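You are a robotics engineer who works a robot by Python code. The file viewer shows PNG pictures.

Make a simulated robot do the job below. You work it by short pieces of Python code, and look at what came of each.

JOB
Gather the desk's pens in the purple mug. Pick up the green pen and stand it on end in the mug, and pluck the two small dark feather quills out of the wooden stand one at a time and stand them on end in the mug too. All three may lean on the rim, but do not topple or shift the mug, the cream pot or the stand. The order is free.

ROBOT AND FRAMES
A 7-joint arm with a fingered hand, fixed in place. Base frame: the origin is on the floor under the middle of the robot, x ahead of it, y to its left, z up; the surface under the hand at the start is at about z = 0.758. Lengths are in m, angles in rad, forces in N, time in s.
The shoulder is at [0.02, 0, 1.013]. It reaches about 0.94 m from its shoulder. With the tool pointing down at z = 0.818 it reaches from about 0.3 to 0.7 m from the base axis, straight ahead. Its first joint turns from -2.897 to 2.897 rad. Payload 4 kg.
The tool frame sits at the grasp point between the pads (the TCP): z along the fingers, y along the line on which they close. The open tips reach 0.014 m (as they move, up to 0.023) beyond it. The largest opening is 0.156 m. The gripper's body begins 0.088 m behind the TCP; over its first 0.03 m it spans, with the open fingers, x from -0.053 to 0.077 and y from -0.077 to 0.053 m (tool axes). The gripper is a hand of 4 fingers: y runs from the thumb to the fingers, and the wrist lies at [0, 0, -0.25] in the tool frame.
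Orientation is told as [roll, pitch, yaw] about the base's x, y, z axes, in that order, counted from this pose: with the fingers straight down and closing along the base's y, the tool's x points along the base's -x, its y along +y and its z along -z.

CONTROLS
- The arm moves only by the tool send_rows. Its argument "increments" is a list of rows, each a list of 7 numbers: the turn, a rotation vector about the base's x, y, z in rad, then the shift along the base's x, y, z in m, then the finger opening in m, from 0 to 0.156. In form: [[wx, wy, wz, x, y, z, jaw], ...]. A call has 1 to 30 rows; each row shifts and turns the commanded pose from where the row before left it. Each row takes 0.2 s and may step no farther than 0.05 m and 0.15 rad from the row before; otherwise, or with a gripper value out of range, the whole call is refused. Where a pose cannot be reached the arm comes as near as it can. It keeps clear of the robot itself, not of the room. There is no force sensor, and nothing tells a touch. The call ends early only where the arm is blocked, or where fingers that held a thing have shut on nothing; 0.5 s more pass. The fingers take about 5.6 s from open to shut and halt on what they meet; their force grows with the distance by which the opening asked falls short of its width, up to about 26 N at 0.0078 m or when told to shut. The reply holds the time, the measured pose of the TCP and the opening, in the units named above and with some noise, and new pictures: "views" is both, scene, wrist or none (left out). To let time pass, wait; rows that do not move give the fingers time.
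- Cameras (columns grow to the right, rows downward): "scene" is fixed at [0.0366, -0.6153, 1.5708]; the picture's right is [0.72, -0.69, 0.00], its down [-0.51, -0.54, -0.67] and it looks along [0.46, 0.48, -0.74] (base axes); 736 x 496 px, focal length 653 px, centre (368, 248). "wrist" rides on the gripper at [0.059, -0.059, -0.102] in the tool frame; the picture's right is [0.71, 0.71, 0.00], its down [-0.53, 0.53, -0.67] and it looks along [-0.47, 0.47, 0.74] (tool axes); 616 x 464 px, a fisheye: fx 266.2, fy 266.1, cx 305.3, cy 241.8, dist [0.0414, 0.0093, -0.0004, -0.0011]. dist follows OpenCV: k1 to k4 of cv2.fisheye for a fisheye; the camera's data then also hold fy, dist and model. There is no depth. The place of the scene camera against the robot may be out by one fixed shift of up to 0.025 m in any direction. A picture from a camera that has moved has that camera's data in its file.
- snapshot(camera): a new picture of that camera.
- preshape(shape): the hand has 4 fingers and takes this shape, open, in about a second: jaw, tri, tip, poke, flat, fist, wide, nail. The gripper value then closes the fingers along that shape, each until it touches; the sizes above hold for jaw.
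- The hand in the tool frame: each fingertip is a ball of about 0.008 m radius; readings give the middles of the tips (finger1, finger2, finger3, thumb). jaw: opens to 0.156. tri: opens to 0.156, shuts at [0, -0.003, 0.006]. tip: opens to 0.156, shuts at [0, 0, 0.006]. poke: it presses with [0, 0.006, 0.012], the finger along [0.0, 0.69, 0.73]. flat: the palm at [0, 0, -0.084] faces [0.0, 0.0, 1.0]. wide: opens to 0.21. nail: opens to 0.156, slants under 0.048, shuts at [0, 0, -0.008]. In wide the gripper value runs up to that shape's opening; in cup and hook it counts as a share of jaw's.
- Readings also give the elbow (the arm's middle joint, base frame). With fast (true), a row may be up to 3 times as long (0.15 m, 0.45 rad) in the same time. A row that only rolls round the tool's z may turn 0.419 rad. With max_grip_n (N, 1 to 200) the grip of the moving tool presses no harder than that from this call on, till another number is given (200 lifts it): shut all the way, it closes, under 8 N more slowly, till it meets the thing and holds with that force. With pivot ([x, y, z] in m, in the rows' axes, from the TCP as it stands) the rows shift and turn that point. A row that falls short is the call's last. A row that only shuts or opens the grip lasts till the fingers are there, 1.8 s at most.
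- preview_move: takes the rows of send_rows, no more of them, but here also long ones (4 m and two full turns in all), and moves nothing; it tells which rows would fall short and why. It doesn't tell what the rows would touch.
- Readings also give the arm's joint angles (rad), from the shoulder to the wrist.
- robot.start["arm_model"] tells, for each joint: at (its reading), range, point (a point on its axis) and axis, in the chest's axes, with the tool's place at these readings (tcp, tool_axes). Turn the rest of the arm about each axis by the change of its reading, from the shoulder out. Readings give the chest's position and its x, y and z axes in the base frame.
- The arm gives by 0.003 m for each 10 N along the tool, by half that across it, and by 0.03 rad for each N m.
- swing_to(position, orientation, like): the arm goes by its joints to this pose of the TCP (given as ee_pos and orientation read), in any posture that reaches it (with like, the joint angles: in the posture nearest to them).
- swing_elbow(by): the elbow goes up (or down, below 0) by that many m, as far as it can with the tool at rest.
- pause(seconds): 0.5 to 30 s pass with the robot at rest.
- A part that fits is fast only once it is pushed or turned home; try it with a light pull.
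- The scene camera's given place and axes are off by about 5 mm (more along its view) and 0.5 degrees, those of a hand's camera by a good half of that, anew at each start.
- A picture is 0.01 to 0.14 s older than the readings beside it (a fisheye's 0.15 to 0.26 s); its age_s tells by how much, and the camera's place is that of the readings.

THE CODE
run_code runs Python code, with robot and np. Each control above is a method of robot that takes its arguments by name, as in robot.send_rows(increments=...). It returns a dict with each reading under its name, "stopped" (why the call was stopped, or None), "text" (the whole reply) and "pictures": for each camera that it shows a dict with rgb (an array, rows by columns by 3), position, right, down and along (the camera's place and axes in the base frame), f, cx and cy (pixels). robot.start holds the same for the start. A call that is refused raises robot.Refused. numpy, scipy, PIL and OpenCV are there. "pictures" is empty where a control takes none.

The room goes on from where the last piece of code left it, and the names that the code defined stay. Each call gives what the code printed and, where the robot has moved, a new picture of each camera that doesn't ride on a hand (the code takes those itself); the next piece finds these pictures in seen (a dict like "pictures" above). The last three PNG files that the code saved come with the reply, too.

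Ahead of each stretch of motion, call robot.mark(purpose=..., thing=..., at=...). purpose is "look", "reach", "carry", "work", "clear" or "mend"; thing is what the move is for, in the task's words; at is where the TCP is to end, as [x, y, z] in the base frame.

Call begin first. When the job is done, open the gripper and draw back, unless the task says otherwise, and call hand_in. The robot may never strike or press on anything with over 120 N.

Request:
begin()

```text
The code runs in /workdir/runs/start0.
clock: 0.0
ee_pos: [0.4719, -0.1065, 1.1533]
orientation: [0.0, 0.0, -0.002]
finger_gap: 0.1558
shape: jaw
fingertips: [[0.0871, -0.0002, 0.0059], [-0.0002, 0.0863, 0.0058], [-0.0862, 0.0006, 0.0061], [-0.0001, -0.0861, 0.0063]]
joint angles: [-1.997, -0.565, -1.651, 1.237, 2.56, -1.808, 1.747]
elbow: [0.1263, -0.1469, 1.2886]
chest position: [0.0002, -0.0004, 1.0124]
chest axes: [[1.0, -0.0002, 0.0], [0.0002, 1.0, 0.0], [0.0, 0.0, 1.0]]
at 0 s; pictures: scene
```

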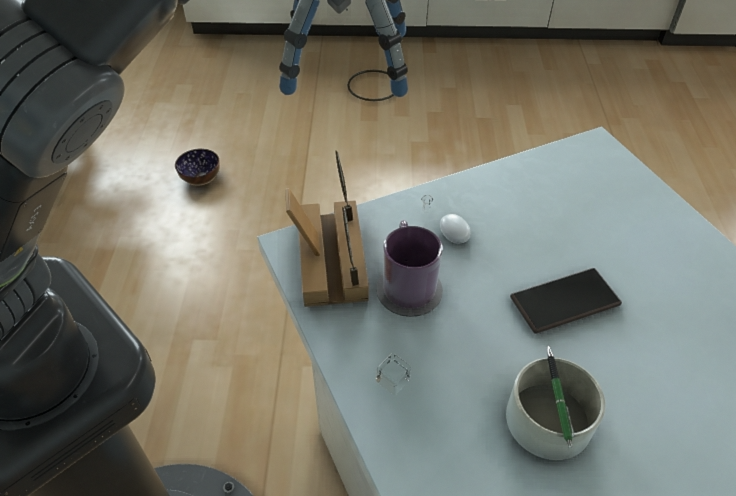

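```python
from PIL import Image
import cv2, json
print({k:(v if k not in('pictures',) else list(v)) for k,v in robot.start.items()})
s=robot.snapshot(camera='scene'); w=robot.snapshot(camera='wrist')
S=s['pictures']['scene']; W=w['pictures']['wrist']
print({k:v for k,v in S.items() if k!='rgb'}); print({k:v for k,v in W.items() if k!='rgb'})
def crop(P,box,k,name):
    im=Image.fromarray(P['rgb']).crop(box); im=im.resize((im.width*k,im.height*k),Image.BICUBIC); im.save(name)
crop(S,(260,130,480,330),5,'a.png'); crop(S,(480,320,640,480),6,'b.png'); crop(W,(0,0,616,464),2,'c.png')
```

```text
{'stopped': None, 'text': 'clock: 0.0\nee_pos: [0.4719, -0.1065, 1.1533]\norientation: [0.0, 0.0, -0.002]\nfinger_gap: 0.1558\nshape: jaw\nfingertips: [[0.0871, -0.0002, 0.0059], [-0.0002, 0.0863, 0.0058], [-0.0862, 0.0006, 0.0061], [-0.0001, -0.0861, 0.0063]]\njoint angles: [-1.997, -0.565, -1.651, 1.237, 2.56, -1.808, 1.747]\nelbow: [0.1263, -0.1469, 1.2886]\nchest position: [0.0002, -0.0004, 1.0124]\nchest axes: [[1.0, -0.0002, 0.0], [0.0002, 1.0, 0.0], [0.0, 0.0, 1.0]]', 'clock': 0.0, 'ee_pos': [0.4719, -0.1065, 1.1533], 'orientation': [0.0, 0.0, -0.002], 'finger_gap': 0.1558, 'shape': 'jaw', 'fingertips': [[0.0871, -0.0002, 0.0059], [-0.0002, 0.0863, 0.0058], [-0.0862, 0.0006, 0.0061], [-0.0001, -0.0861, 0.0063]], 'joint angles': [-1.997, -0.565, -1.651, 1.237, 2.56, -1.808, 1.747], 'elbow': [0.1263, -0.1469, 1.2886], 'chest position': [0.0002, -0.0004, 1.0124], 'chest axes': [[1.0, -0.0002, 0.0], [0.0002, 1.0, 0.0], [0.0, 0.0, 1.0]], 'pictures': ['scene', 'wrist'], 'arm_model': {'at': [-1.99578, -0.56584, -1.65108, 1.23744, 2.5597, -1.80816, 1.74777], 'range': [[-2.86234, 2.86234], [-1.46608, 2.05949], [-2.56563, 2.56563], [0.03491, 2.56563], [-2.86234, 2.86234], [-2.00713, 0.95993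], [-3.00197, 3.00197]], 'point': [[0.02, 0.0, -0.1647], [0.02, 0.0, 0.0], [0.0416, -0.0477, 0.0825], [0.1269, -0.1461, 0.2733], [0.2348, -0.1477, 0.331], [0.4719, -0.1055, 0.3893], [0.4719, -0.1055, 0.3193]], 'axis': [[0.0, 0.0, -1.0], [-0.911, -0.4124, 0.0], [0.2211, -0.4885, 0.8441], [-0.2738, 0.7996, 0.5345], [0.9568, 0.1703, 0.2355], [0.1753, -0.9845, -0.0004], [0.0002, 0.0004, -1.0]], 'slides': [False, False, False, False, False, False, False], 'tcp': [0.4719, -0.1054, 0.139], 'tool_axes': [[-1.0, 0.0008, -0.0002], [0.0008, 1.0, 0.0004], [0.0002, 0.0004, -1.0]]}}
{'position': array([ 0.0366, -0.6153,  1.5708]), 'right': array([ 0.7243, -0.6895,  0.    ]), 'down': array([-0.5123, -0.5382, -0.6692]), 'along': array([ 0.4614,  0.4847, -0.7431]), 'f': 653.1, 'cx': 368.0, 'cy': 248.0, 'age_s': 0.094}
{'position': array([ 0.4106, -0.165 ,  1.2556]), 'right': array([-7.063e-01,  7.079e-01, -1.000e-04]), 'down': array([0.5266, 0.5256, 0.6682]), 'along': array([ 0.4731,  0.4718, -0.7441]), 'f': 266.2, 'cx': 305.3, 'cy': 241.8, 'fy': 266.1, 'dist': array([ 0.0414,  0.0093, -0.0004, -0.0011]), 'model': 'fisheye', 'age_s': 0.238}
at 0 s; pictures: a.png, b.png, c.png
```

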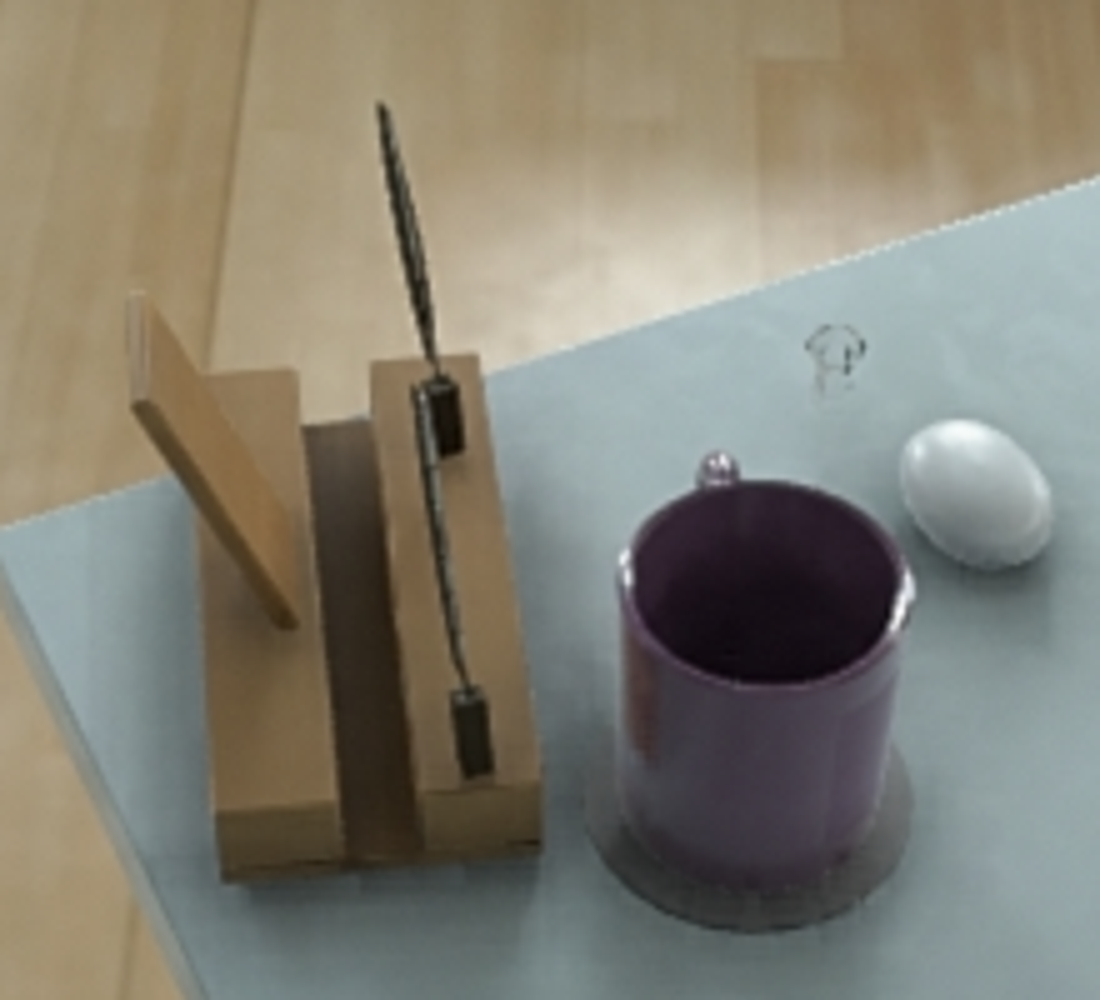

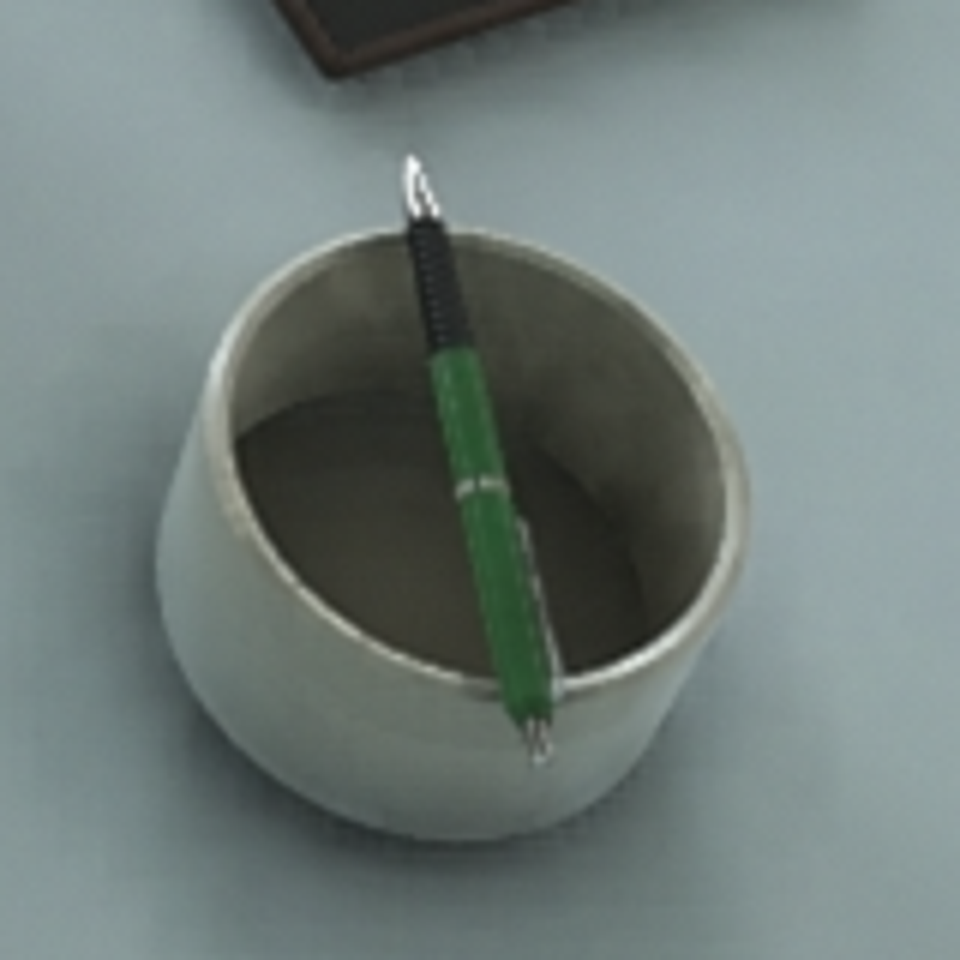

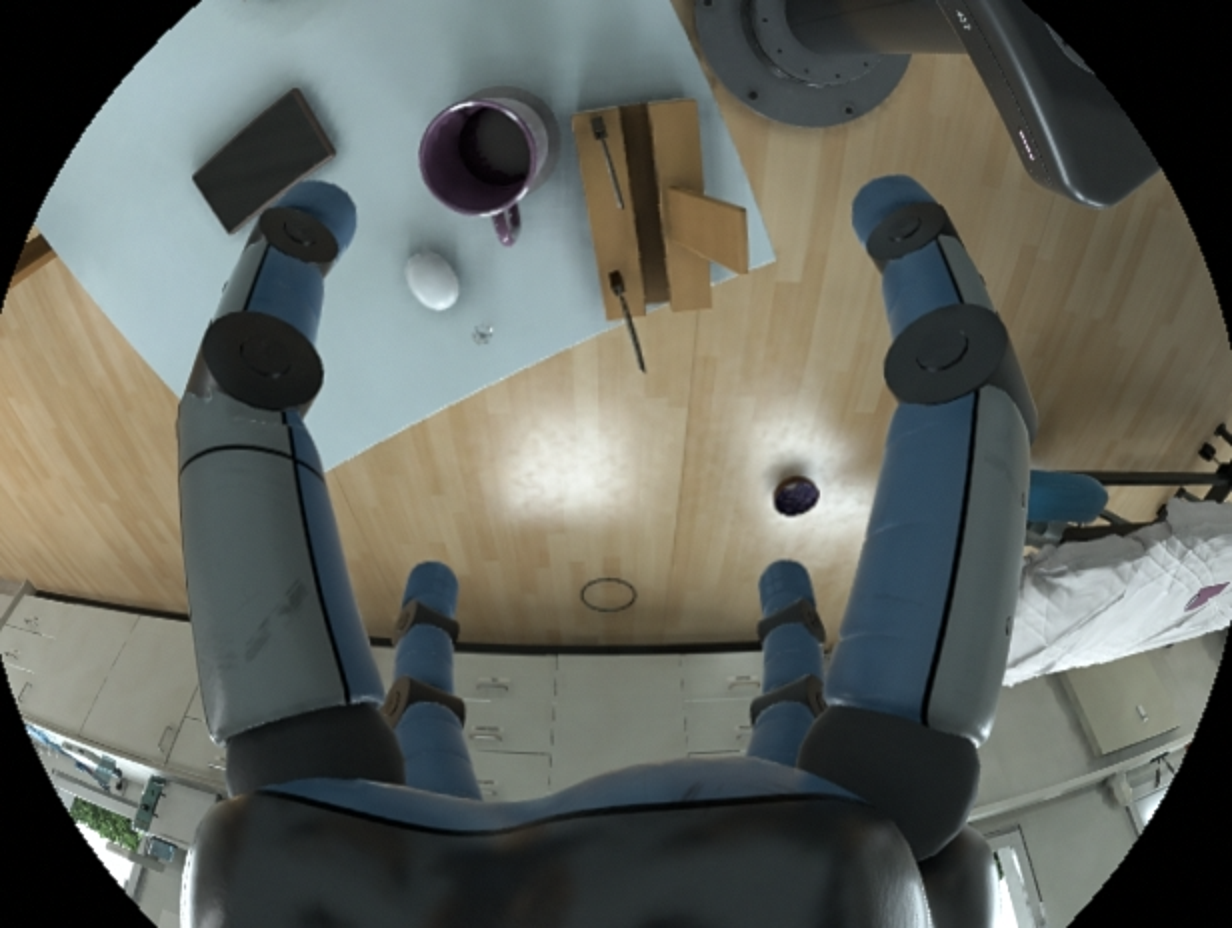

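```python
from scipy.spatial.transform import Rotation as Rot
def ray(P,u,v):
    if P.get('model')=='fisheye':
        K=np.array([[P['f'],0,P['cx']],[0,P['fy'],P['cy']],[0,0,1.]])
        x=(u-P['cx'])/P['f']; y=(v-P['cy'])/P['fy']; td=np.hypot(x,y); t=td; k=P['dist']
        for i in range(20): t=td/(1+k[0]*t**2+k[1]*t**4+k[2]*t**6+k[3]*t**8)
        c=np.array([x/td*np.sin(t),y/td*np.sin(t),np.cos(t)])
    else: c=np.array([(u-P['cx'])/P['f'],(v-P['cy'])/P['f'],1.])
    d=c[0]*P['right']+c[1]*P['down']+c[2]*P['along']
    return np.array(P['position']),d/np.linalg.norm(d)
def proj(P,X):
    d=np.array(X)-P['position']; c=np.array([d@P['right'],d@P['down'],d@P['along']])
    if P.get('model')=='fisheye':
        r=np.hypot(c[0],c[1]); t=np.arctan2(r,c[2]); k=P['dist']; td=t*(1+k[0]*t**2+k[1]*t**4+k[2]*t**6+k[3]*t**8)
        return np.array([P['cx']+P['f']*td*c[0]/r,P['cy']+P['fy']*td*c[1]/r])
    return np.array([P['cx']+P['f']*c[0]/c[2],P['cy']+P['f']*c[1]/c[2]])
def onz(P,u,v,z):
    o,d=ray(P,u,v); return o+d*(z-o[2])/d[2]
def tri(obs):
    A=np.zeros((3,3));b=np.zeros(3)
    rs=[ray(*o) for o in obs]
    for o,d in rs:
        M=np.eye(3)-np.outer(d,d);A+=M;b+=M@o
    X=np.linalg.solve(A,b)
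    return X,[np.linalg.norm(np.cross(X-o,d)) for o,d in rs]
R0=np.diag([-1.,1,-1])
def Rof(r): return Rot.from_euler('xyz',r['orientation']).as_matrix()@R0
def avg(cam,n=6):
    ps=[robot.snapshot(camera=cam)['pictures'][cam] for i in range(n)]
    P=dict(ps[-1]); P['rgb']=np.mean([p['rgb'].astype(float) for p in ps],0).round().astype(np.uint8)
    for k in ('position','right','down','along'): P[k]=np.mean([p[k] for p in ps],0)
    return P
def crop(P,box,k,name,pts=(),gain=1.0,grid=10):
    a=P['rgb']
    if gain!=1: a=(255*(a/255.)**(1/gain)).astype(np.uint8)
    im=Image.fromarray(a).crop(box); im=im.resize((im.width*k,im.height*k),Image.BICUBIC); a=np.array(im)
    for x in range((box[0]//grid+1)*grid,box[2],grid):
        X=int((x-box[0]+.5)*k); cv2.line(a,(X,0),(X,8),(255,255,0),1); cv2.putText(a,str(x),(X-12,20),0,0.38,(255,255,0),1)
    for y in range((box[1]//grid+1)*grid,box[3],grid):
        Y=int((y-box[1]+.5)*k); cv2.line(a,(0,Y),(8,Y),(255,255,0),1); cv2.putText(a,str(y),(10,Y+4),0,0.38,(255,255,0),1)
    for p in pts:
        q=proj(P,p) if len(p)==3 else p
        cv2.circle(a,(int((q[0]-box[0]+.5)*k),int((q[1]-box[1]+.5)*k)),2,(255,0,0),-1)
    Image.fromarray(a).save(name)
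np.set_printoptions(precision=4,suppress=True)
S0=avg('scene');W0=avg('wrist')
r=robot.snapshot(camera='scene'); print(r['text'])
R=Rof(robot.start); tips=[np.array(robot.start['ee_pos'])+R@t for t in robot.start['fingertips']]
print([proj(S0,t) for t in tips])
crop(S0,(260,0,430,110),6,'a.png',tips); crop(W0,(200,30,400,200),6,'b.png',gain=1.3); crop(S0,(275,140,385,315),7,'c.png',gain=1.4)
```

```text
taken
[array([278.797 ,  95.2259]), array([291.0242,  36.6366]), array([389.6642,  38.1551]), array([389.5553,  96.7772])]
at 0 s; pictures: a.png, b.png, c.png
```

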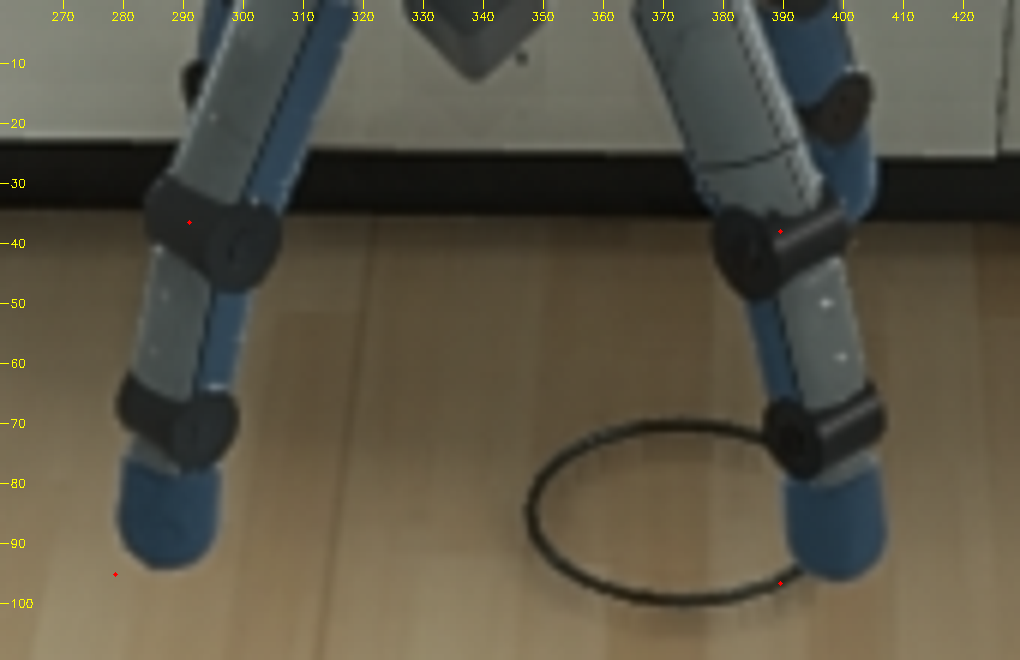

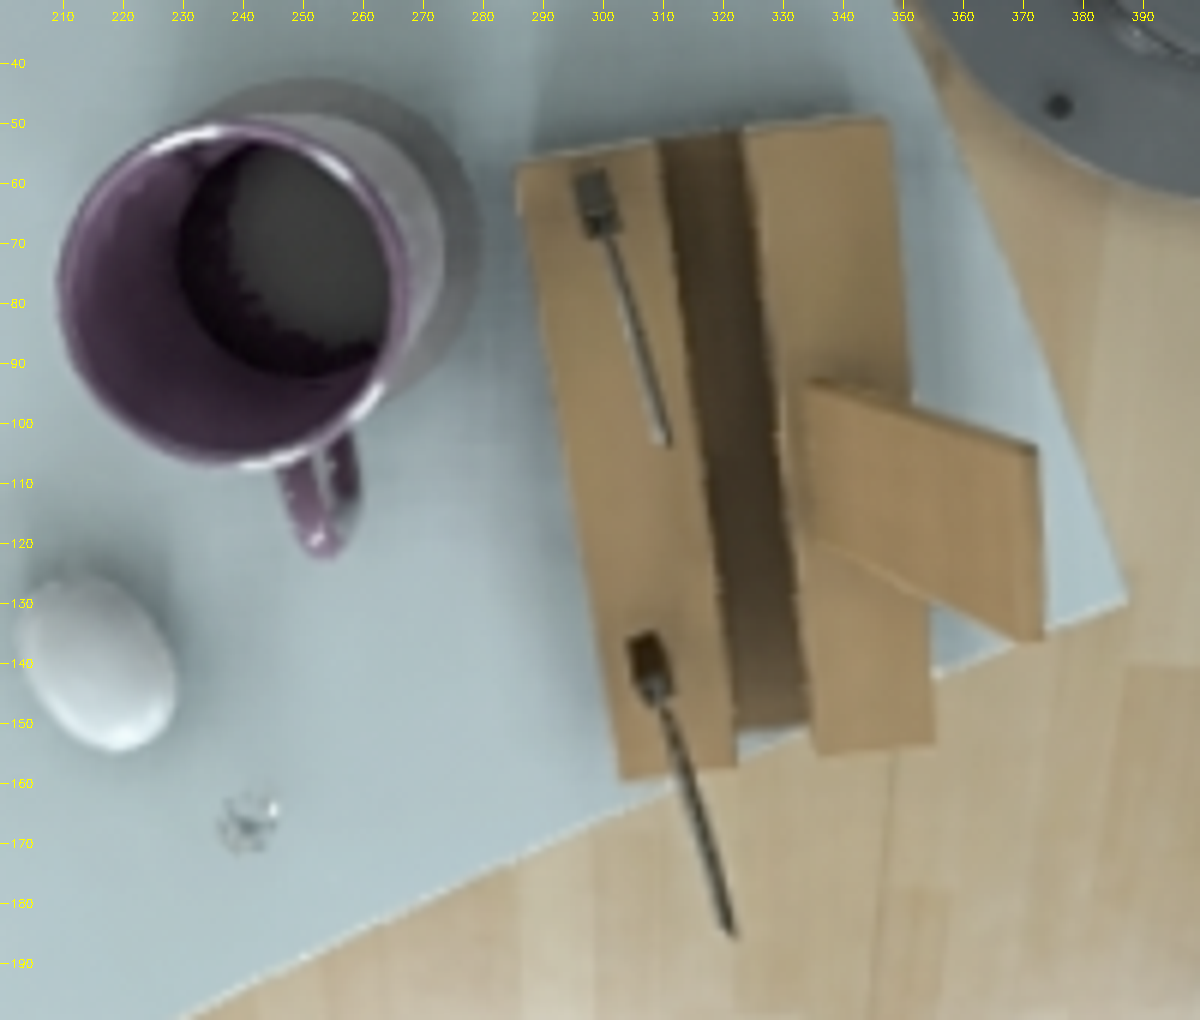

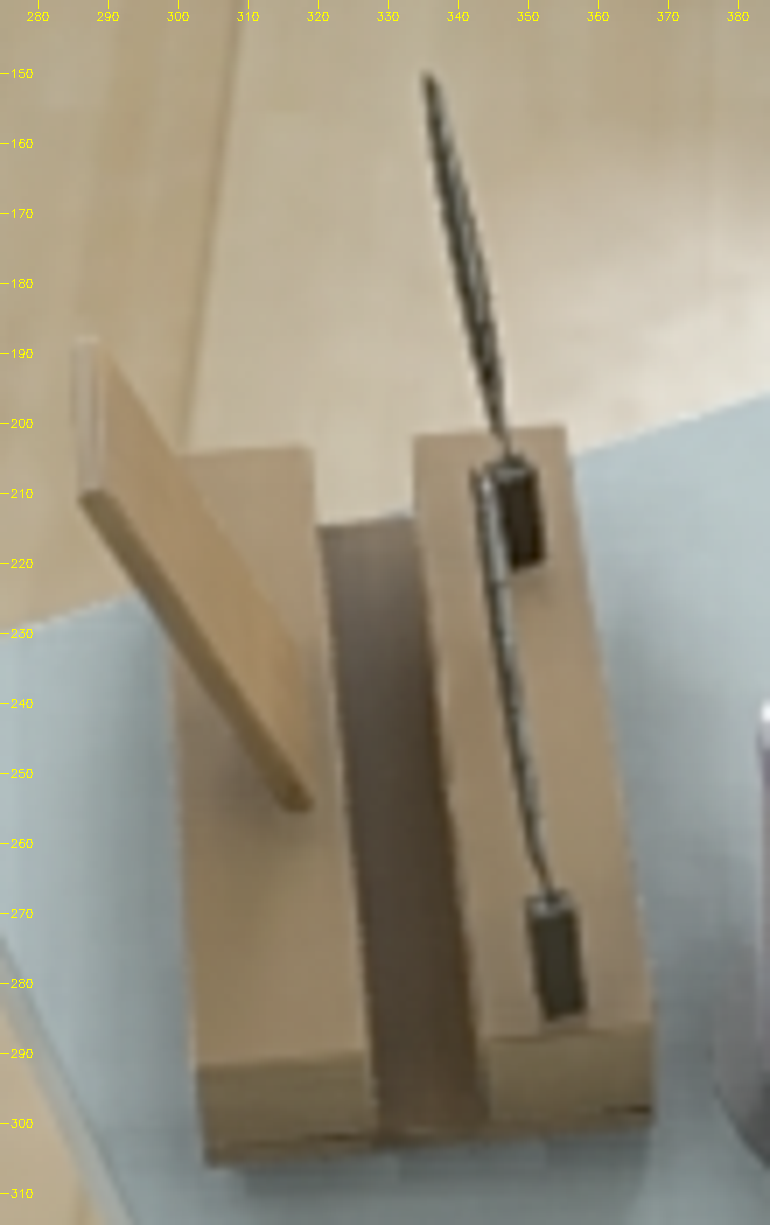

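```python
crop(W0,(80,30,200,140),8,'a.png',tips,gain=1.3); crop(W0,(180,70,480,320),4,'b.png',tips,gain=1.3,grid=20); crop(S0,(490,110,650,350),5,'c.png',gain=1.4)
```

```text
at 0 s; pictures: a.png, b.png, c.png
```

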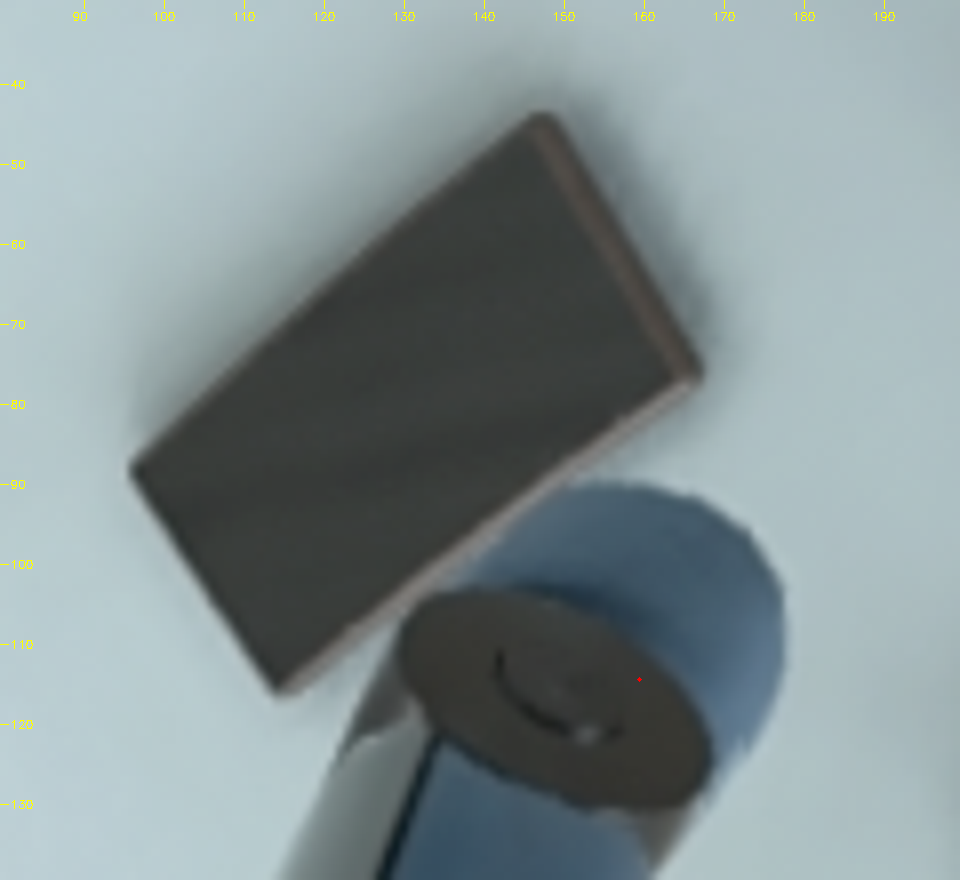

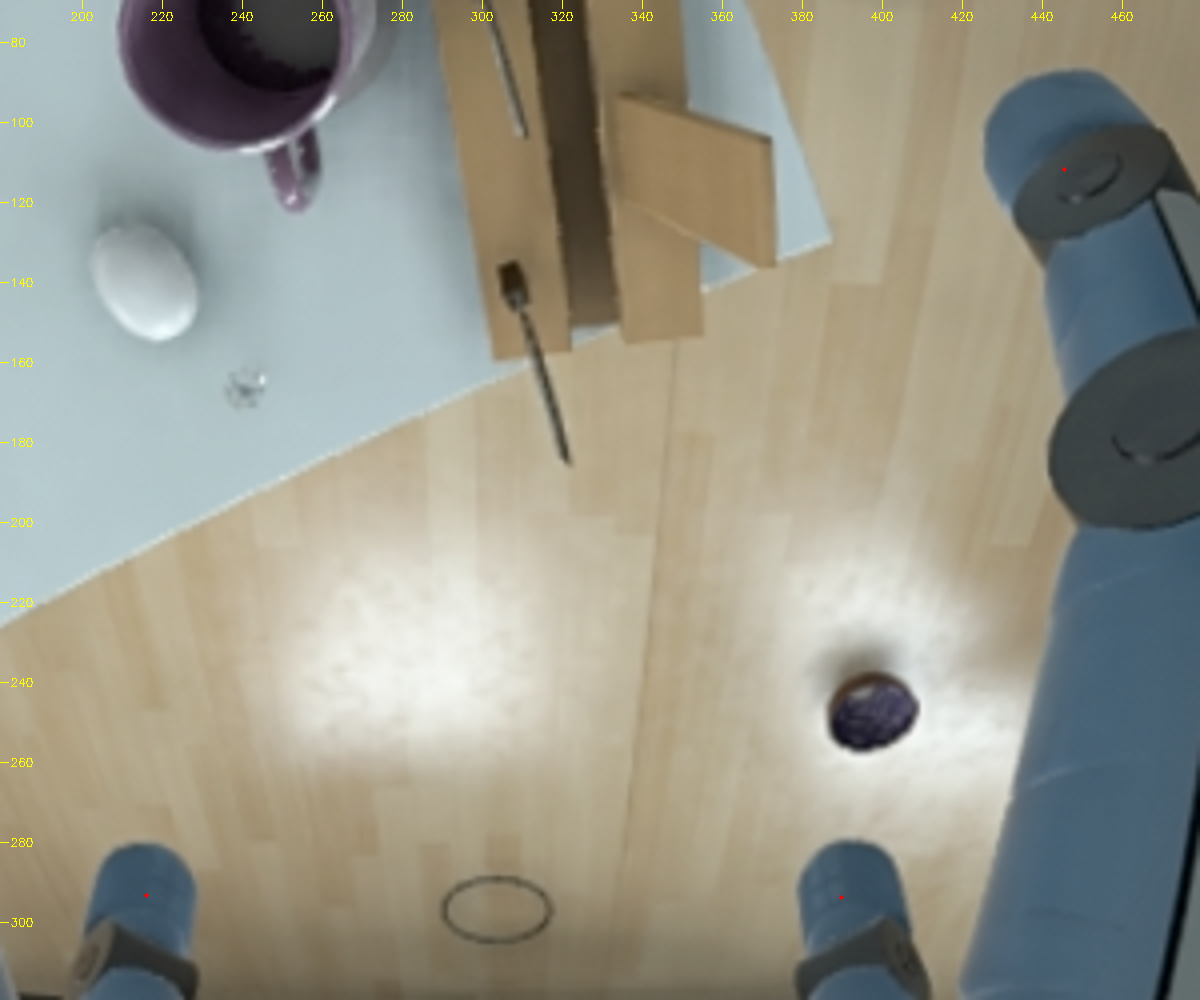

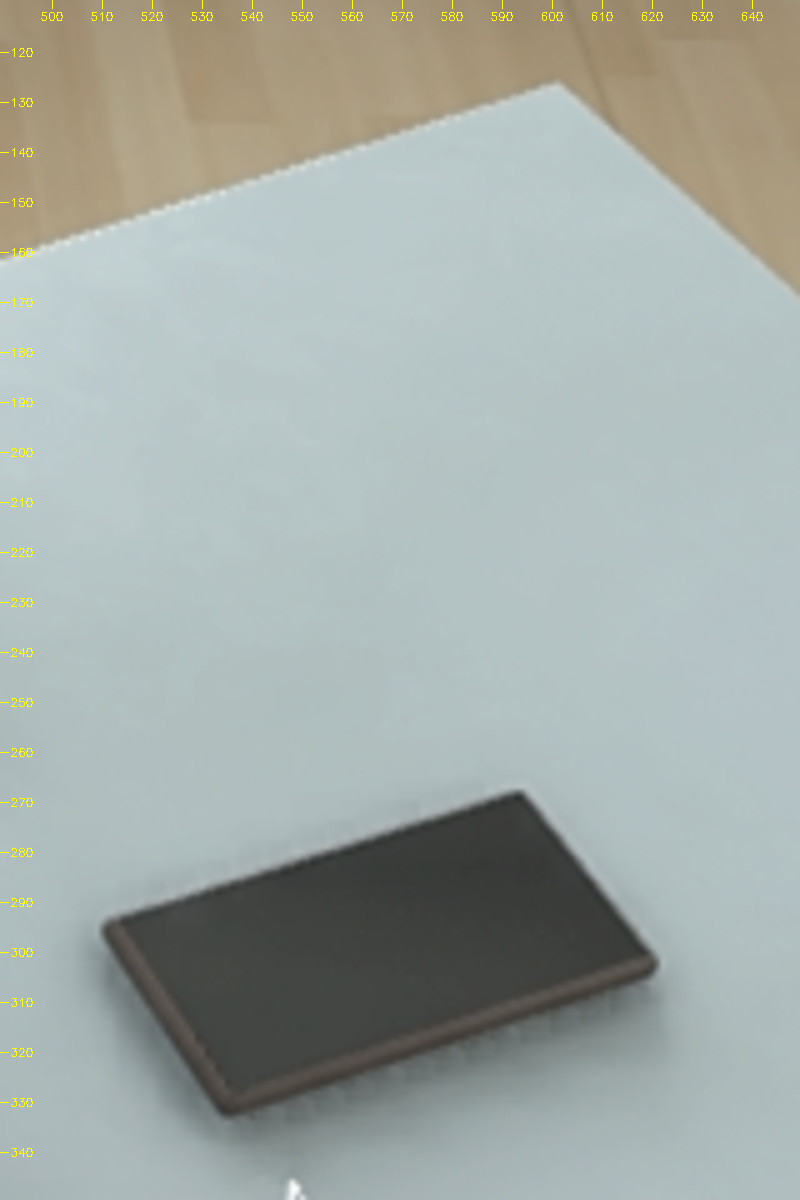

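```python
from scipy.optimize import least_squares
def corr(P,c):
    # c: shift (camera axes) , rotvec (camera axes)
    A=np.array([P['right'],P['down'],P['along']]).T
    Q=dict(P); Q['position']=P['position']+A@c[:3]; B=A@Rot.from_rotvec(c[3:6]).as_matrix()
    Q['right'],Q['down'],Q['along']=B.T; return Q
views={'S0':S0,'W0':W0}
obs={
'sNR':{'S0':(367.8,285.7),'W0':(285.7,57.3)},
'sNRi':{'S0':(343.5,287.7),'W0':(308.7,53.8)},
'sNLi':{'S0':(327,290),'W0':(323.5,51.3)},
'sNL':{'S0':(302.7,291.7),'W0':(347.5,49.3)},
'sFR':{'S0':(355.3,200.5),'W0':(303,159.7)},
'sFRi':{'S0':(333.7,202),'W0':(322.2,157.3)},
'sFLi':{'S0':(319,203.5),'W0':(335.8,155.5)},
'board':{'S0':(288,210.5),'W0':(371,104.8)},
'Atip':{'S0':(343,206.5),'W0':(310.3,104)},
'Btip':{'S0':(335.7,150),'W0':(321.7,185.5)},
'Asock':{'S0':(353.3,268.3),'W0':(300,66.7)},
'Bsock':{'S0':(347.5,205.8),'W0':(309.3,144.7)},
'tab1':{'S0':(257.3,236.2),'W0':(387.5,130)},
'ph1':{'S0':(511,294.3),'W0':(166,77.5)},
'ph2':{'S0':(594,267.5),'W0':(114.3,116.5)},
'ph3':{'S0':(621,301),'W0':(95.7,88)},
'ph4':{'S0':(535.3,330),'W0':(146.3,44.7)},
'ring':{'S0':(373,85),'W0':(303.7,297)},
'egg':{'S0':(454.8,228.3),'W0':(215.5,140)},
}
known=[('S0',tips[0],(287.4,86.2),.5),('S0',tips[3],(398.8,88),.5),('S0',tips[2],(398.5,29.5),1.5),
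('W0',tips[3],(157.5,109.8),1.5),('W0',tips[0],(446.5,107),1.5),('W0',tips[1],(392,292),1),('W0',tips[2],(216,292.5),1)]
zpri={'tab1':(0.758,0.002),'ring':(0.003,0.005),'ph1':(0.766,0.003),'ph2':(0.766,0.003),'ph3':(0.766,0.003),'ph4':(0.766,0.003)}
def bundle(verbose=True):
    global cS,cW,PT
    names=list(obs)
    X0=[tri([(views[v],*uv) for v,uv in obs[n].items()])[0] for n in names]
    def f(p):
        V={k:corr(P,p[:6] if k[0]=='S' else p[6:12]) for k,P in views.items()}
        r=list(p[:3]/0.015)+list(p[3:6]/0.008)+list(p[6:9]/0.003)+list(p[9:12]/0.005)
        for v,X,uv,s in known: r+=list((proj(V[v],X)-uv)/s)
        for i,n in enumerate(names):
            X=p[12+3*i:15+3*i]
            for v,uv in obs[n].items(): r+=list((proj(V[v],X)-uv)/0.6)
            if n in zpri: r.append((X[2]-zpri[n][0])/zpri[n][1])
        return np.array(r)
    s=least_squares(f,np.r_[np.zeros(12),np.ravel(X0)],loss='soft_l1',x_scale=0.01)
    cS,cW=s.x[:6],s.x[6:12]; PT={n:s.x[12+3*i:15+3*i] for i,n in enumerate(names)}
    print(cS,cW,s.cost)
    V={k:corr(P,cS if k[0]=='S' else cW) for k,P in views.items()}
    if verbose:
        for n in names: print(n,PT[n],[(v,(proj(V[v],PT[n])-uv).round(1).tolist()) for v,uv in obs[n].items()])
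        print([(v,(proj(V[v],X)-uv).round(1).tolist()) for v,X,uv,s_ in known])
bundle()
crop(S0,(370,210,455,325),9,'a.png',gain=1.5);crop(S0,(495,335,615,470),8,'b.png',gain=1.3)
```

```text
[-0.0119  0.0069  0.0038 -0.0026  0.0029 -0.0007] [-0.0004  0.0013  0.0018 -0.0005  0.0012  0.004 ] 4.556667749990814
sNR [ 0.4499 -0.1675  0.7957] [('S0', [0.0, -0.0]), ('W0', [0.0, -0.0])]
sNRi [ 0.4207 -0.1456  0.7962] [('S0', [0.1, -0.0]), ('W0', [0.1, -0.0])]
sNLi [ 0.4009 -0.1318  0.7953] [('S0', [0.5, 0.0]), ('W0', [0.6, -0.0])]
sNL [ 0.3716 -0.1093  0.7961] [('S0', [0.0, 0.0]), ('W0', [0.0, 0.0])]
sFR [ 0.5625 -0.0187  0.7939] [('S0', [-0.1, 0.0]), ('W0', [-0.1, 0.0])]
sFRi [0.5333 0.003  0.7946] [('S0', [0.1, 0.0]), ('W0', [0.1, -0.0])]
sFLi [0.513  0.0178 0.7943] [('S0', [-0.1, -0.0]), ('W0', [-0.1, -0.0])]
board [ 0.4058 -0.0464  0.8975] [('S0', [-0.1, -0.0]), ('W0', [-0.1, -0.0])]
Atip [ 0.462  -0.1036  0.9082] [('S0', [0.2, -0.0]), ('W0', [0.2, -0.0])]
Btip [ 0.5337 -0.0076  0.9133] [('S0', [0.0, 0.0]), ('W0', [0.0, -0.0])]
Asock [ 0.444  -0.142   0.8191] [('S0', [-0.2, 0.0]), ('W0', [-0.2, 0.0])]
Bsock [ 0.5261 -0.0396  0.8208] [('S0', [-0.2, 0.0]), ('W0', [-0.2, 0.0])]
tab1 [0.4098 0.0601 0.7575] [('S0', [-0.1, -0.2]), ('W0', [-0.2, -0.2])]
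ph1 [ 0.6163 -0.3144  0.7648] [('S0', [0.2, -0.3]), ('W0', [0.3, -0.3])]
ph2 [ 0.7533 -0.3729  0.7664] [('S0', [-0.1, 0.1]), ('W0', [-0.1, 0.2])]
ph3 [ 0.7246 -0.4394  0.7672] [('S0', [-0.2, 0.3]), ('W0', [-0.3, 0.4])]
ph4 [ 0.5879 -0.3812  0.7663] [('S0', [0.2, -0.1]), ('W0', [0.3, -0.1])]
ring [1.6335 1.0387 0.0031] [('S0', [0.1, 0.1]), ('W0', [0.1, 0.1])]
egg [ 0.6543 -0.1648  0.7707] [('S0', [0.1, -0.0]), ('W0', [0.1, -0.1])]
[('S0', [-0.1, 0.1]), ('S0', [-0.0, -0.0]), ('S0', [-0.7, 0.2]), ('W0', [0.3, 0.5]), ('W0', [0.7, -0.1]), ('W0', [-0.8, 0.1]), ('W0', [-0.3, -0.1])]
at 0 s; pictures: a.png, b.png
```

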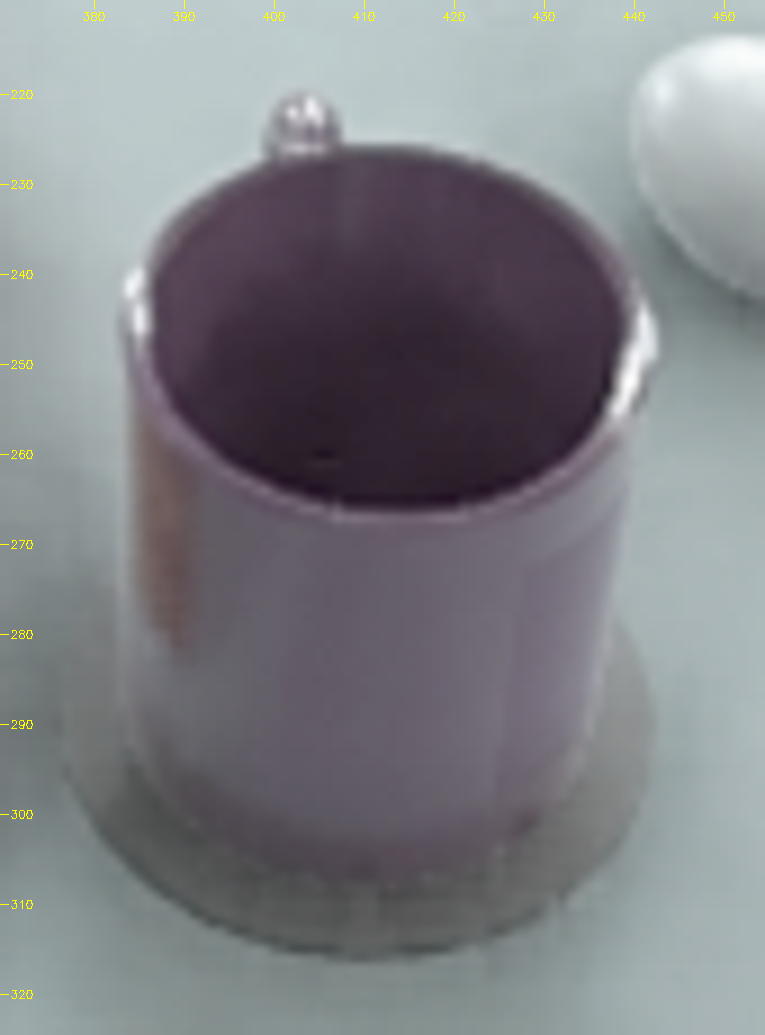

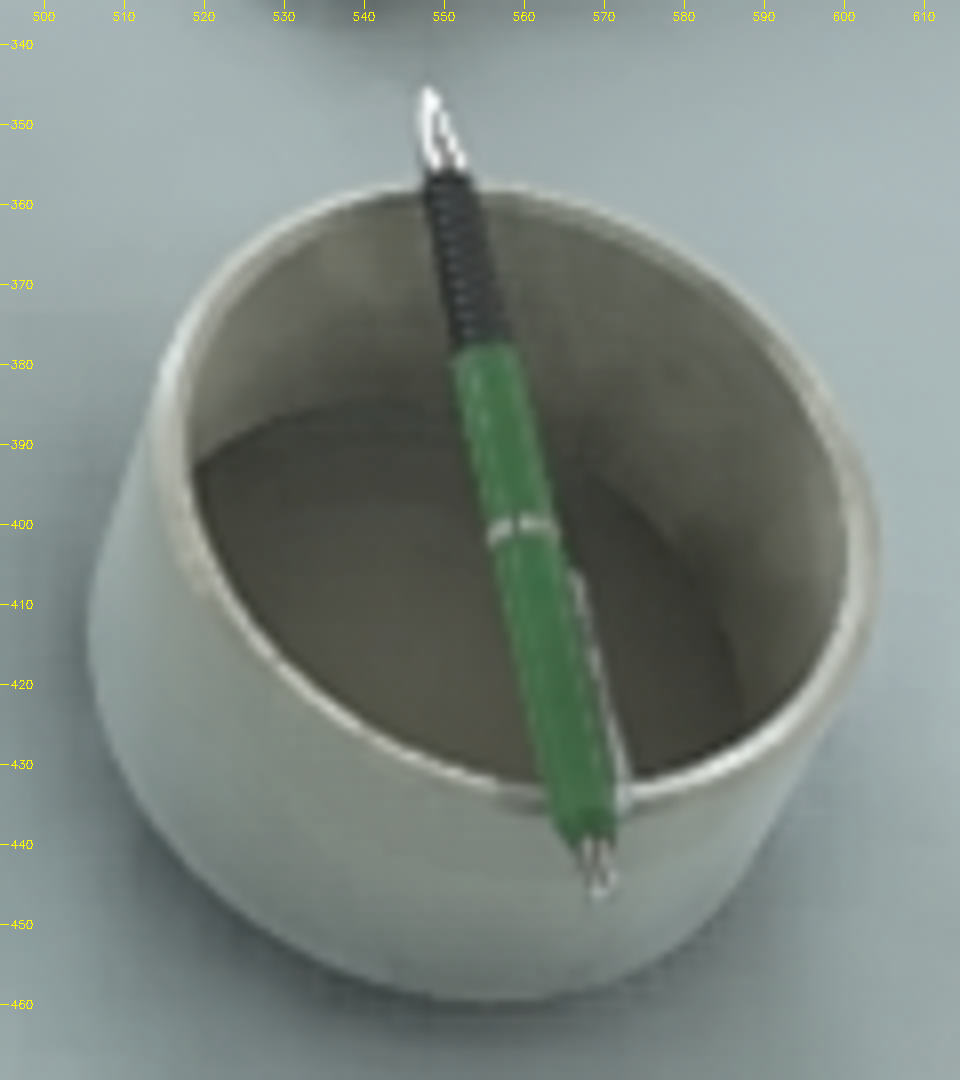

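```python
Sc=corr(S0,cS);Wc=corr(W0,cW)
def fitc(data,p0,z=None):
    def f(p):
        zz=p[2] if z is None else z
        return [np.linalg.norm(onz(P,u,v,zz)[:2]-p[:2])-p[3] for P,l in data for u,v in l]
    s=least_squares(f,p0); return s.x,np.std(s.fun)
mS=[(412,225.7),(424,227.5),(435,234.5),(442,247),(437,259.5),(425,266.3),(413,267.7),(400,265.3),(388,257.5),(383,245),(388,233.5),(398,227.8)]
mW=[(238,50.3),(222,55),(212,66),(209,78),(212,91),(222,102),(240,107.7),(255,103),(265,91),(267.7,78),(263,63),(252,53)]
print('mug',fitc([(Sc,mS),(Wc,mW)],[.52,-.2,.85,.04]))
print('coaster',fitc([(Sc,[(376.3,290),(380,302),(392,312.5),(410,316),(428,312),(439,302),(442.3,290)]),(Wc,[(252,42.5),(238,45.5),(268,47.5),(277,58),(280,70),(276,84)])],[.52,-.2,.76,.05]))
pS=[(553,357.6),(540,358.5),(528,363.5),(518,374),(513.7,388),(515.5,402),(523,415),(537,427),(555,434.8),(578,435),(592,429),(602,416),(604.5,403),(601,389),(590,373),(572,361)]
for z in (.81,.82,.83,.84,.85):
    print(z,fitc([(Sc,pS)],[.42,-.45,z,.06],z), onz(Sc,548,345.5,z+.005),onz(Sc,569.7,446,z+.005))
print('potbot',fitc([(Sc,[(505.7,416),(509,430),(520,445),(537,456),(556,459.5),(573,456),(585,447)])],[.42,-.45,.76,.06],.762))
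for n in 'AB':
    d=PT[n+'tip']-PT[n+'sock'];print(d,np.linalg.norm(d),np.degrees(np.arctan2(d[1],d[0])),np.degrees(np.arccos(d[2]/np.linalg.norm(d))))
d=PT['sFR']-PT['sNR'];print(np.degrees(np.arctan2(d[1],d[0])),np.linalg.norm(d))
crop(S0,(325,140,375,295),8,'a.png',gain=1.8);crop(W0,(280,50,335,195),9,'b.png',gain=1.8)
```

```text
mug (array([ 0.5123, -0.1958,  0.8596,  0.0421]), np.float64(0.0005810363980852076))
coaster (array([ 0.5118, -0.1964,  0.7583,  0.0512]), np.float64(0.000515919552657517))
0.81 (array([ 0.4962, -0.4757,  0.81  ,  0.0573]), np.float64(0.000515326009709071)) [ 0.545  -0.4223  0.815 ] [ 0.4453 -0.5264  0.815 ]
0.82 (array([ 0.49  , -0.4774,  0.819 ,  0.0565]), np.float64(0.0005084859374171885)) [ 0.5381 -0.4248  0.825 ] [ 0.4397 -0.5275  0.825 ]
0.83 (array([ 0.4837, -0.4792,  0.702 ,  0.0557]), np.float64(0.0005016458651678064)) [ 0.5311 -0.4273  0.835 ] [ 0.4341 -0.5286  0.835 ]
0.84 (array([ 0.4775, -0.481 ,  0.8262,  0.055 ]), np.float64(0.000494805793115471)) [ 0.5242 -0.4298  0.845 ] [ 0.4285 -0.5297  0.845 ]
0.85 (array([ 0.4712, -0.4827,  0.85  ,  0.0542]), np.float64(0.00048796572066383767)) [ 0.5173 -0.4323  0.855 ] [ 0.4229 -0.5308  0.855 ]
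potbot (array([ 0.4857, -0.4786,  0.7316,  0.0562]), np.float64(0.00021986079489672144))
[0.0181 0.0384 0.0892] 0.09874760049089289 64.80369418775634 25.46815111761114
[0.0076 0.032  0.0925] 0.09817673532511503 76.55901174559041 19.57620050642586
52.897934167261475 0.1865886654729953
at 0 s; pictures: a.png, b.png
```

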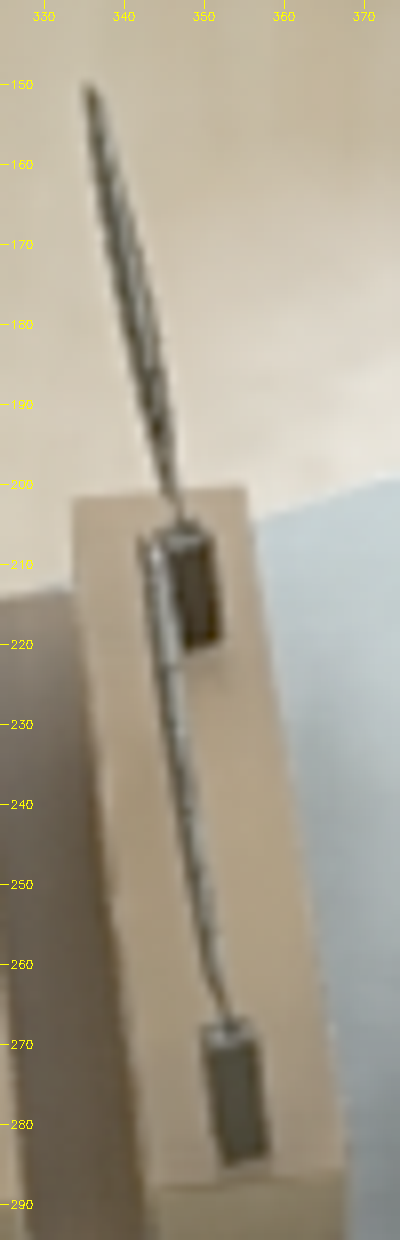

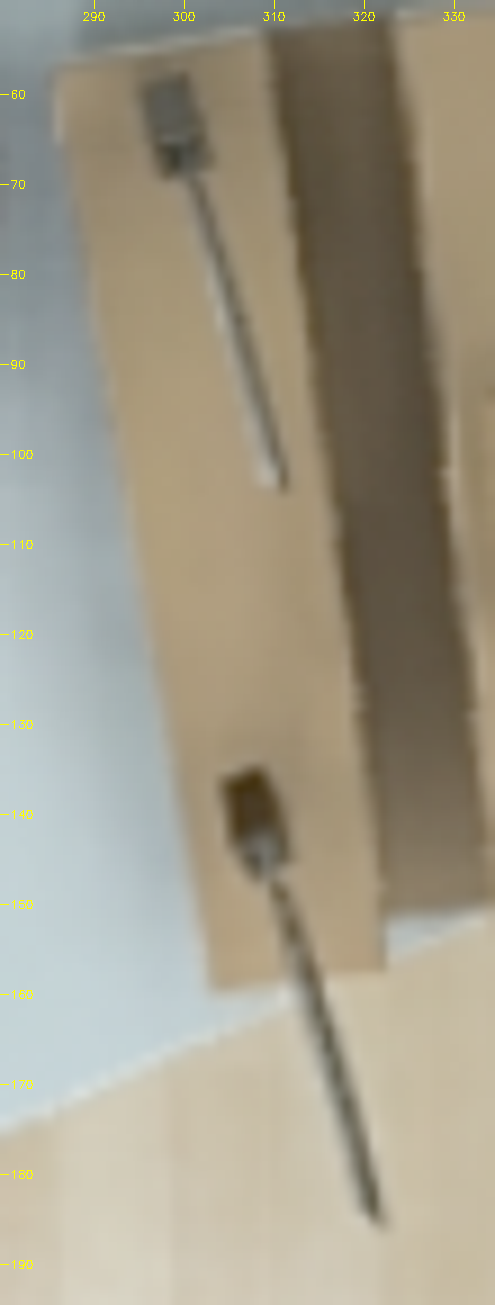

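```python
fl=[(229,72),(231,62),(236,56),(231.5,81),(238,88),(250,92.3),(260,90.5)]
for z in (.76,.765,.77,.775,.78): print(z,fitc([(Wc,fl)],[.52,-.2,z,.04],z))
print('handle',tri([(Sc,403.3,223),(Wc,253,119)]), onz(Wc,253.5,122.5,.83))
print('glass',onz(Sc,393,375,.775))
def az(a): a=np.radians(a); return np.array([np.cos(a),np.sin(a),0])
UP=np.array([0,0,1.])
def Rtool(yaw,tilt,roll=0):
    # yaw: azimuth of tool -x ; tilt>0: fingers point toward that azimuth; roll about that azimuth
    return Rot.from_euler('z',yaw,degrees=True).as_matrix()@Rot.from_euler('x',roll,degrees=True).as_matrix()@Rot.from_euler('y',-tilt,degrees=True).as_matrix()@R0
cmd={'p':np.array(robot.start['ee_pos']),'R':Rof(robot.start),'g':0.156}
def rows_for(wps,start=None):
    c=dict(start or cmd); rows=[]
    for p,R,g,step,ang in wps:
        p=np.array(p,float); w=Rot.from_matrix(R@c['R'].T).as_rotvec(); d=p-c['p']
        n=int(max(1,np.ceil(np.linalg.norm(d)/step),np.ceil(np.linalg.norm(w)/ang)))
        for i in range(n): rows.append([*(w/n),*(d/n),g])
        c={'p':p,'R':R,'g':g}
    return [[float(x) for x in r] for r in rows],c
Rg=Rtool(46,35); print(Rg)
pg=np.array([.461,-.501,.833])
robot.mark(purpose='reach',thing='green pen',at=pg.tolist())
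r=robot.preshape(shape='tip'); print(r['text'])
Rm=Rtool(22,-40)
rows,_=rows_for([(pg-0.08*Rg[:,2],Rg,.03,1,3),(pg,Rg,.03,1,3),(pg+[0,0,.1],Rg,.03,1,3),([.5,-.2,1.0],Rm,.03,1,3),([.5,-.2,.87],Rm,.03,1,3)])
print(robot.preview_move(increments=rows)['text'])
```

```text
0.76 (array([ 0.5122, -0.1962,  0.76  ,  0.0382]), np.float64(0.00033601666370771115))
0.765 (array([ 0.5111, -0.1959,  0.7649,  0.0378]), np.float64(0.0003326236838773055))
0.77 (array([ 0.5101, -0.1955,  0.77  ,  0.0374]), np.float64(0.0003292307041029879))
0.775 (array([ 0.5091, -0.1952,  0.775 ,  0.037 ]), np.float64(0.0003258377240591064))
0.78 (array([ 0.5081, -0.1949,  0.6901,  0.0366]), np.float64(0.0003224447442436773))
handle (array([ 0.5516, -0.1399,  0.8376]), [np.float64(0.00032198747241827695), np.float64(0.0003219874724183011)]) [ 0.5578 -0.1348  0.83  ]
glass [ 0.3779 -0.2935  0.775 ]
[[-0.569  -0.7193  0.3984]
 [-0.5892  0.6947  0.4126]
 [-0.5736  0.     -0.8192]]
clock: 0.9
ee_pos: [0.4719, -0.1064, 1.1534]
orientation: [0.0, 0.0, 0.0]
finger_gap: 0.1559
shape: tip
fingertips: [[0.1079, 0.0004, -0.0056], [-0.0002, 0.0863, 0.0058], [-0.1075, 0.0004, -0.0058], [-0.0001, -0.0861, 0.0063]]
joint angles: [-1.997, -0.565, -1.651, 1.237, 2.56, -1.808, 1.747]
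elbow: [0.1263, -0.1469, 1.2886]
chest position: [0.0002, -0.0004, 1.0124]
chest axes: [[1.0, 0.0, 0.0], [0.0, 1.0, 0.0], [0.0, 0.0, 1.0]]
would fall short: row 1, 2, 3, 4, 5 (row 1: the arm is stretched; short by 0.024 m and 0.052 rad; another posture of the arm reaches the last pose)
fingertips at the last pose, as now bent (base frame): [[0.427, -0.229, 0.943], [0.464, -0.121, 0.864], [0.58, -0.166, 0.804], [0.529, -0.28, 0.864]]
at 1 s; pictures: scene
```

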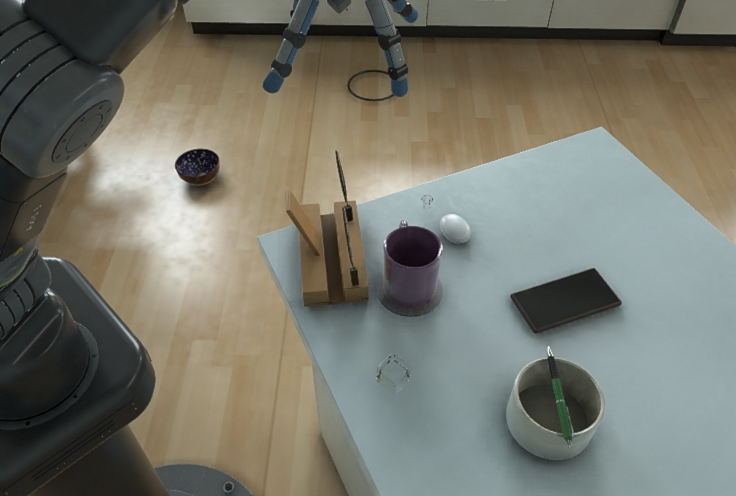

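```python
for tilt,roll in ((32,-8),(32,-12),(32,-16),(32,-20)):
    Rg=Rtool(46,tilt,roll); Rm=Rtool(22,-42)
    rows,_=rows_for([(pg-0.08*Rg[:,2],Rg,.03,1,3),(pg,Rg,.03,1,3),(pg+[0,0.03,.1],Rg,.03,1,3),([.5,-.2,1.0],Rm,.03,1,3),([.5,-.2,.87],Rm,.03,1,3)])
    print(tilt,roll,np.linalg.norm(pg-.25*Rg[:,2]-[.02,0,1.013]),robot.preview_move(increments=rows)['text'])
AM=robot.start['arm_model']
def fk(q):
    T=np.eye(4); pts=[]
    for i in range(7):
        p=np.array(AM['point'][i]); a=np.array(AM['axis'][i]); pts.append((T@np.r_[p,1])[:3])
        Ri=Rot.from_rotvec(a/np.linalg.norm(a)*(q[i]-AM['at'][i])).as_matrix(); Ti=np.eye(4);Ti[:3,:3]=Ri;Ti[:3,3]=p-Ri@p;T=T@Ti
    off=np.array([0,0,1.013])
    return (T@np.r_[AM['tcp'],1])[:3]+off,T[:3,:3]@np.array(AM['tool_axes']).T,np.array(pts)+off
print(max(np.linalg.norm(fk([0,0,0,e,0,0,0])[2][5]-[.02,0,1.013]) for e in np.linspace(0.035,1,50)))
```

```text
32 -8 0.6632207667584236 would fall short: row 4, 5 (row 4: joint 3, 6 at its end (1 is at the shoulder); short by 0.027 m and 0.122 rad; another posture of the arm reaches the last pose)
fingertips at the last pose, as now bent (base frame): [[0.429, -0.228, 0.946], [0.464, -0.121, 0.865], [0.578, -0.167, 0.801], [0.529, -0.28, 0.864]]
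32 -12 0.6491508874760603 would fall short: row 4, 5 (row 4: joint 3, 6 at its end (1 is at the shoulder); short by 0.026 m and 0.122 rad; another posture of the arm reaches the last pose)
fingertips at the last pose, as now bent (base frame): [[0.429, -0.228, 0.946], [0.464, -0.121, 0.865], [0.578, -0.167, 0.801], [0.529, -0.28, 0.864]]
32 -16 0.6352805771873399 would fall short: row 4, 5 (row 4: joint 3, 6 at its end (1 is at the shoulder); short by 0.025 m and 0.122 rad; another posture of the arm reaches the last pose)
fingertips at the last pose, as now bent (base frame): [[0.429, -0.228, 0.946], [0.464, -0.121, 0.865], [0.578, -0.167, 0.801], [0.529, -0.28, 0.864]]
32 -20 0.6216930044048543 would fall short: row 4, 5 (row 4: joint 3, 6 at its end (1 is at the shoulder); short by 0.023 m and 0.122 rad; another posture of the arm reaches the last pose)
fingertips at the last pose, as now bent (base frame): [[0.429, -0.228, 0.946], [0.464, -0.121, 0.865], [0.578, -0.167, 0.801], [0.529, -0.28, 0.864]]
0.6940691683106852
at 1 s; pictures: scene
```

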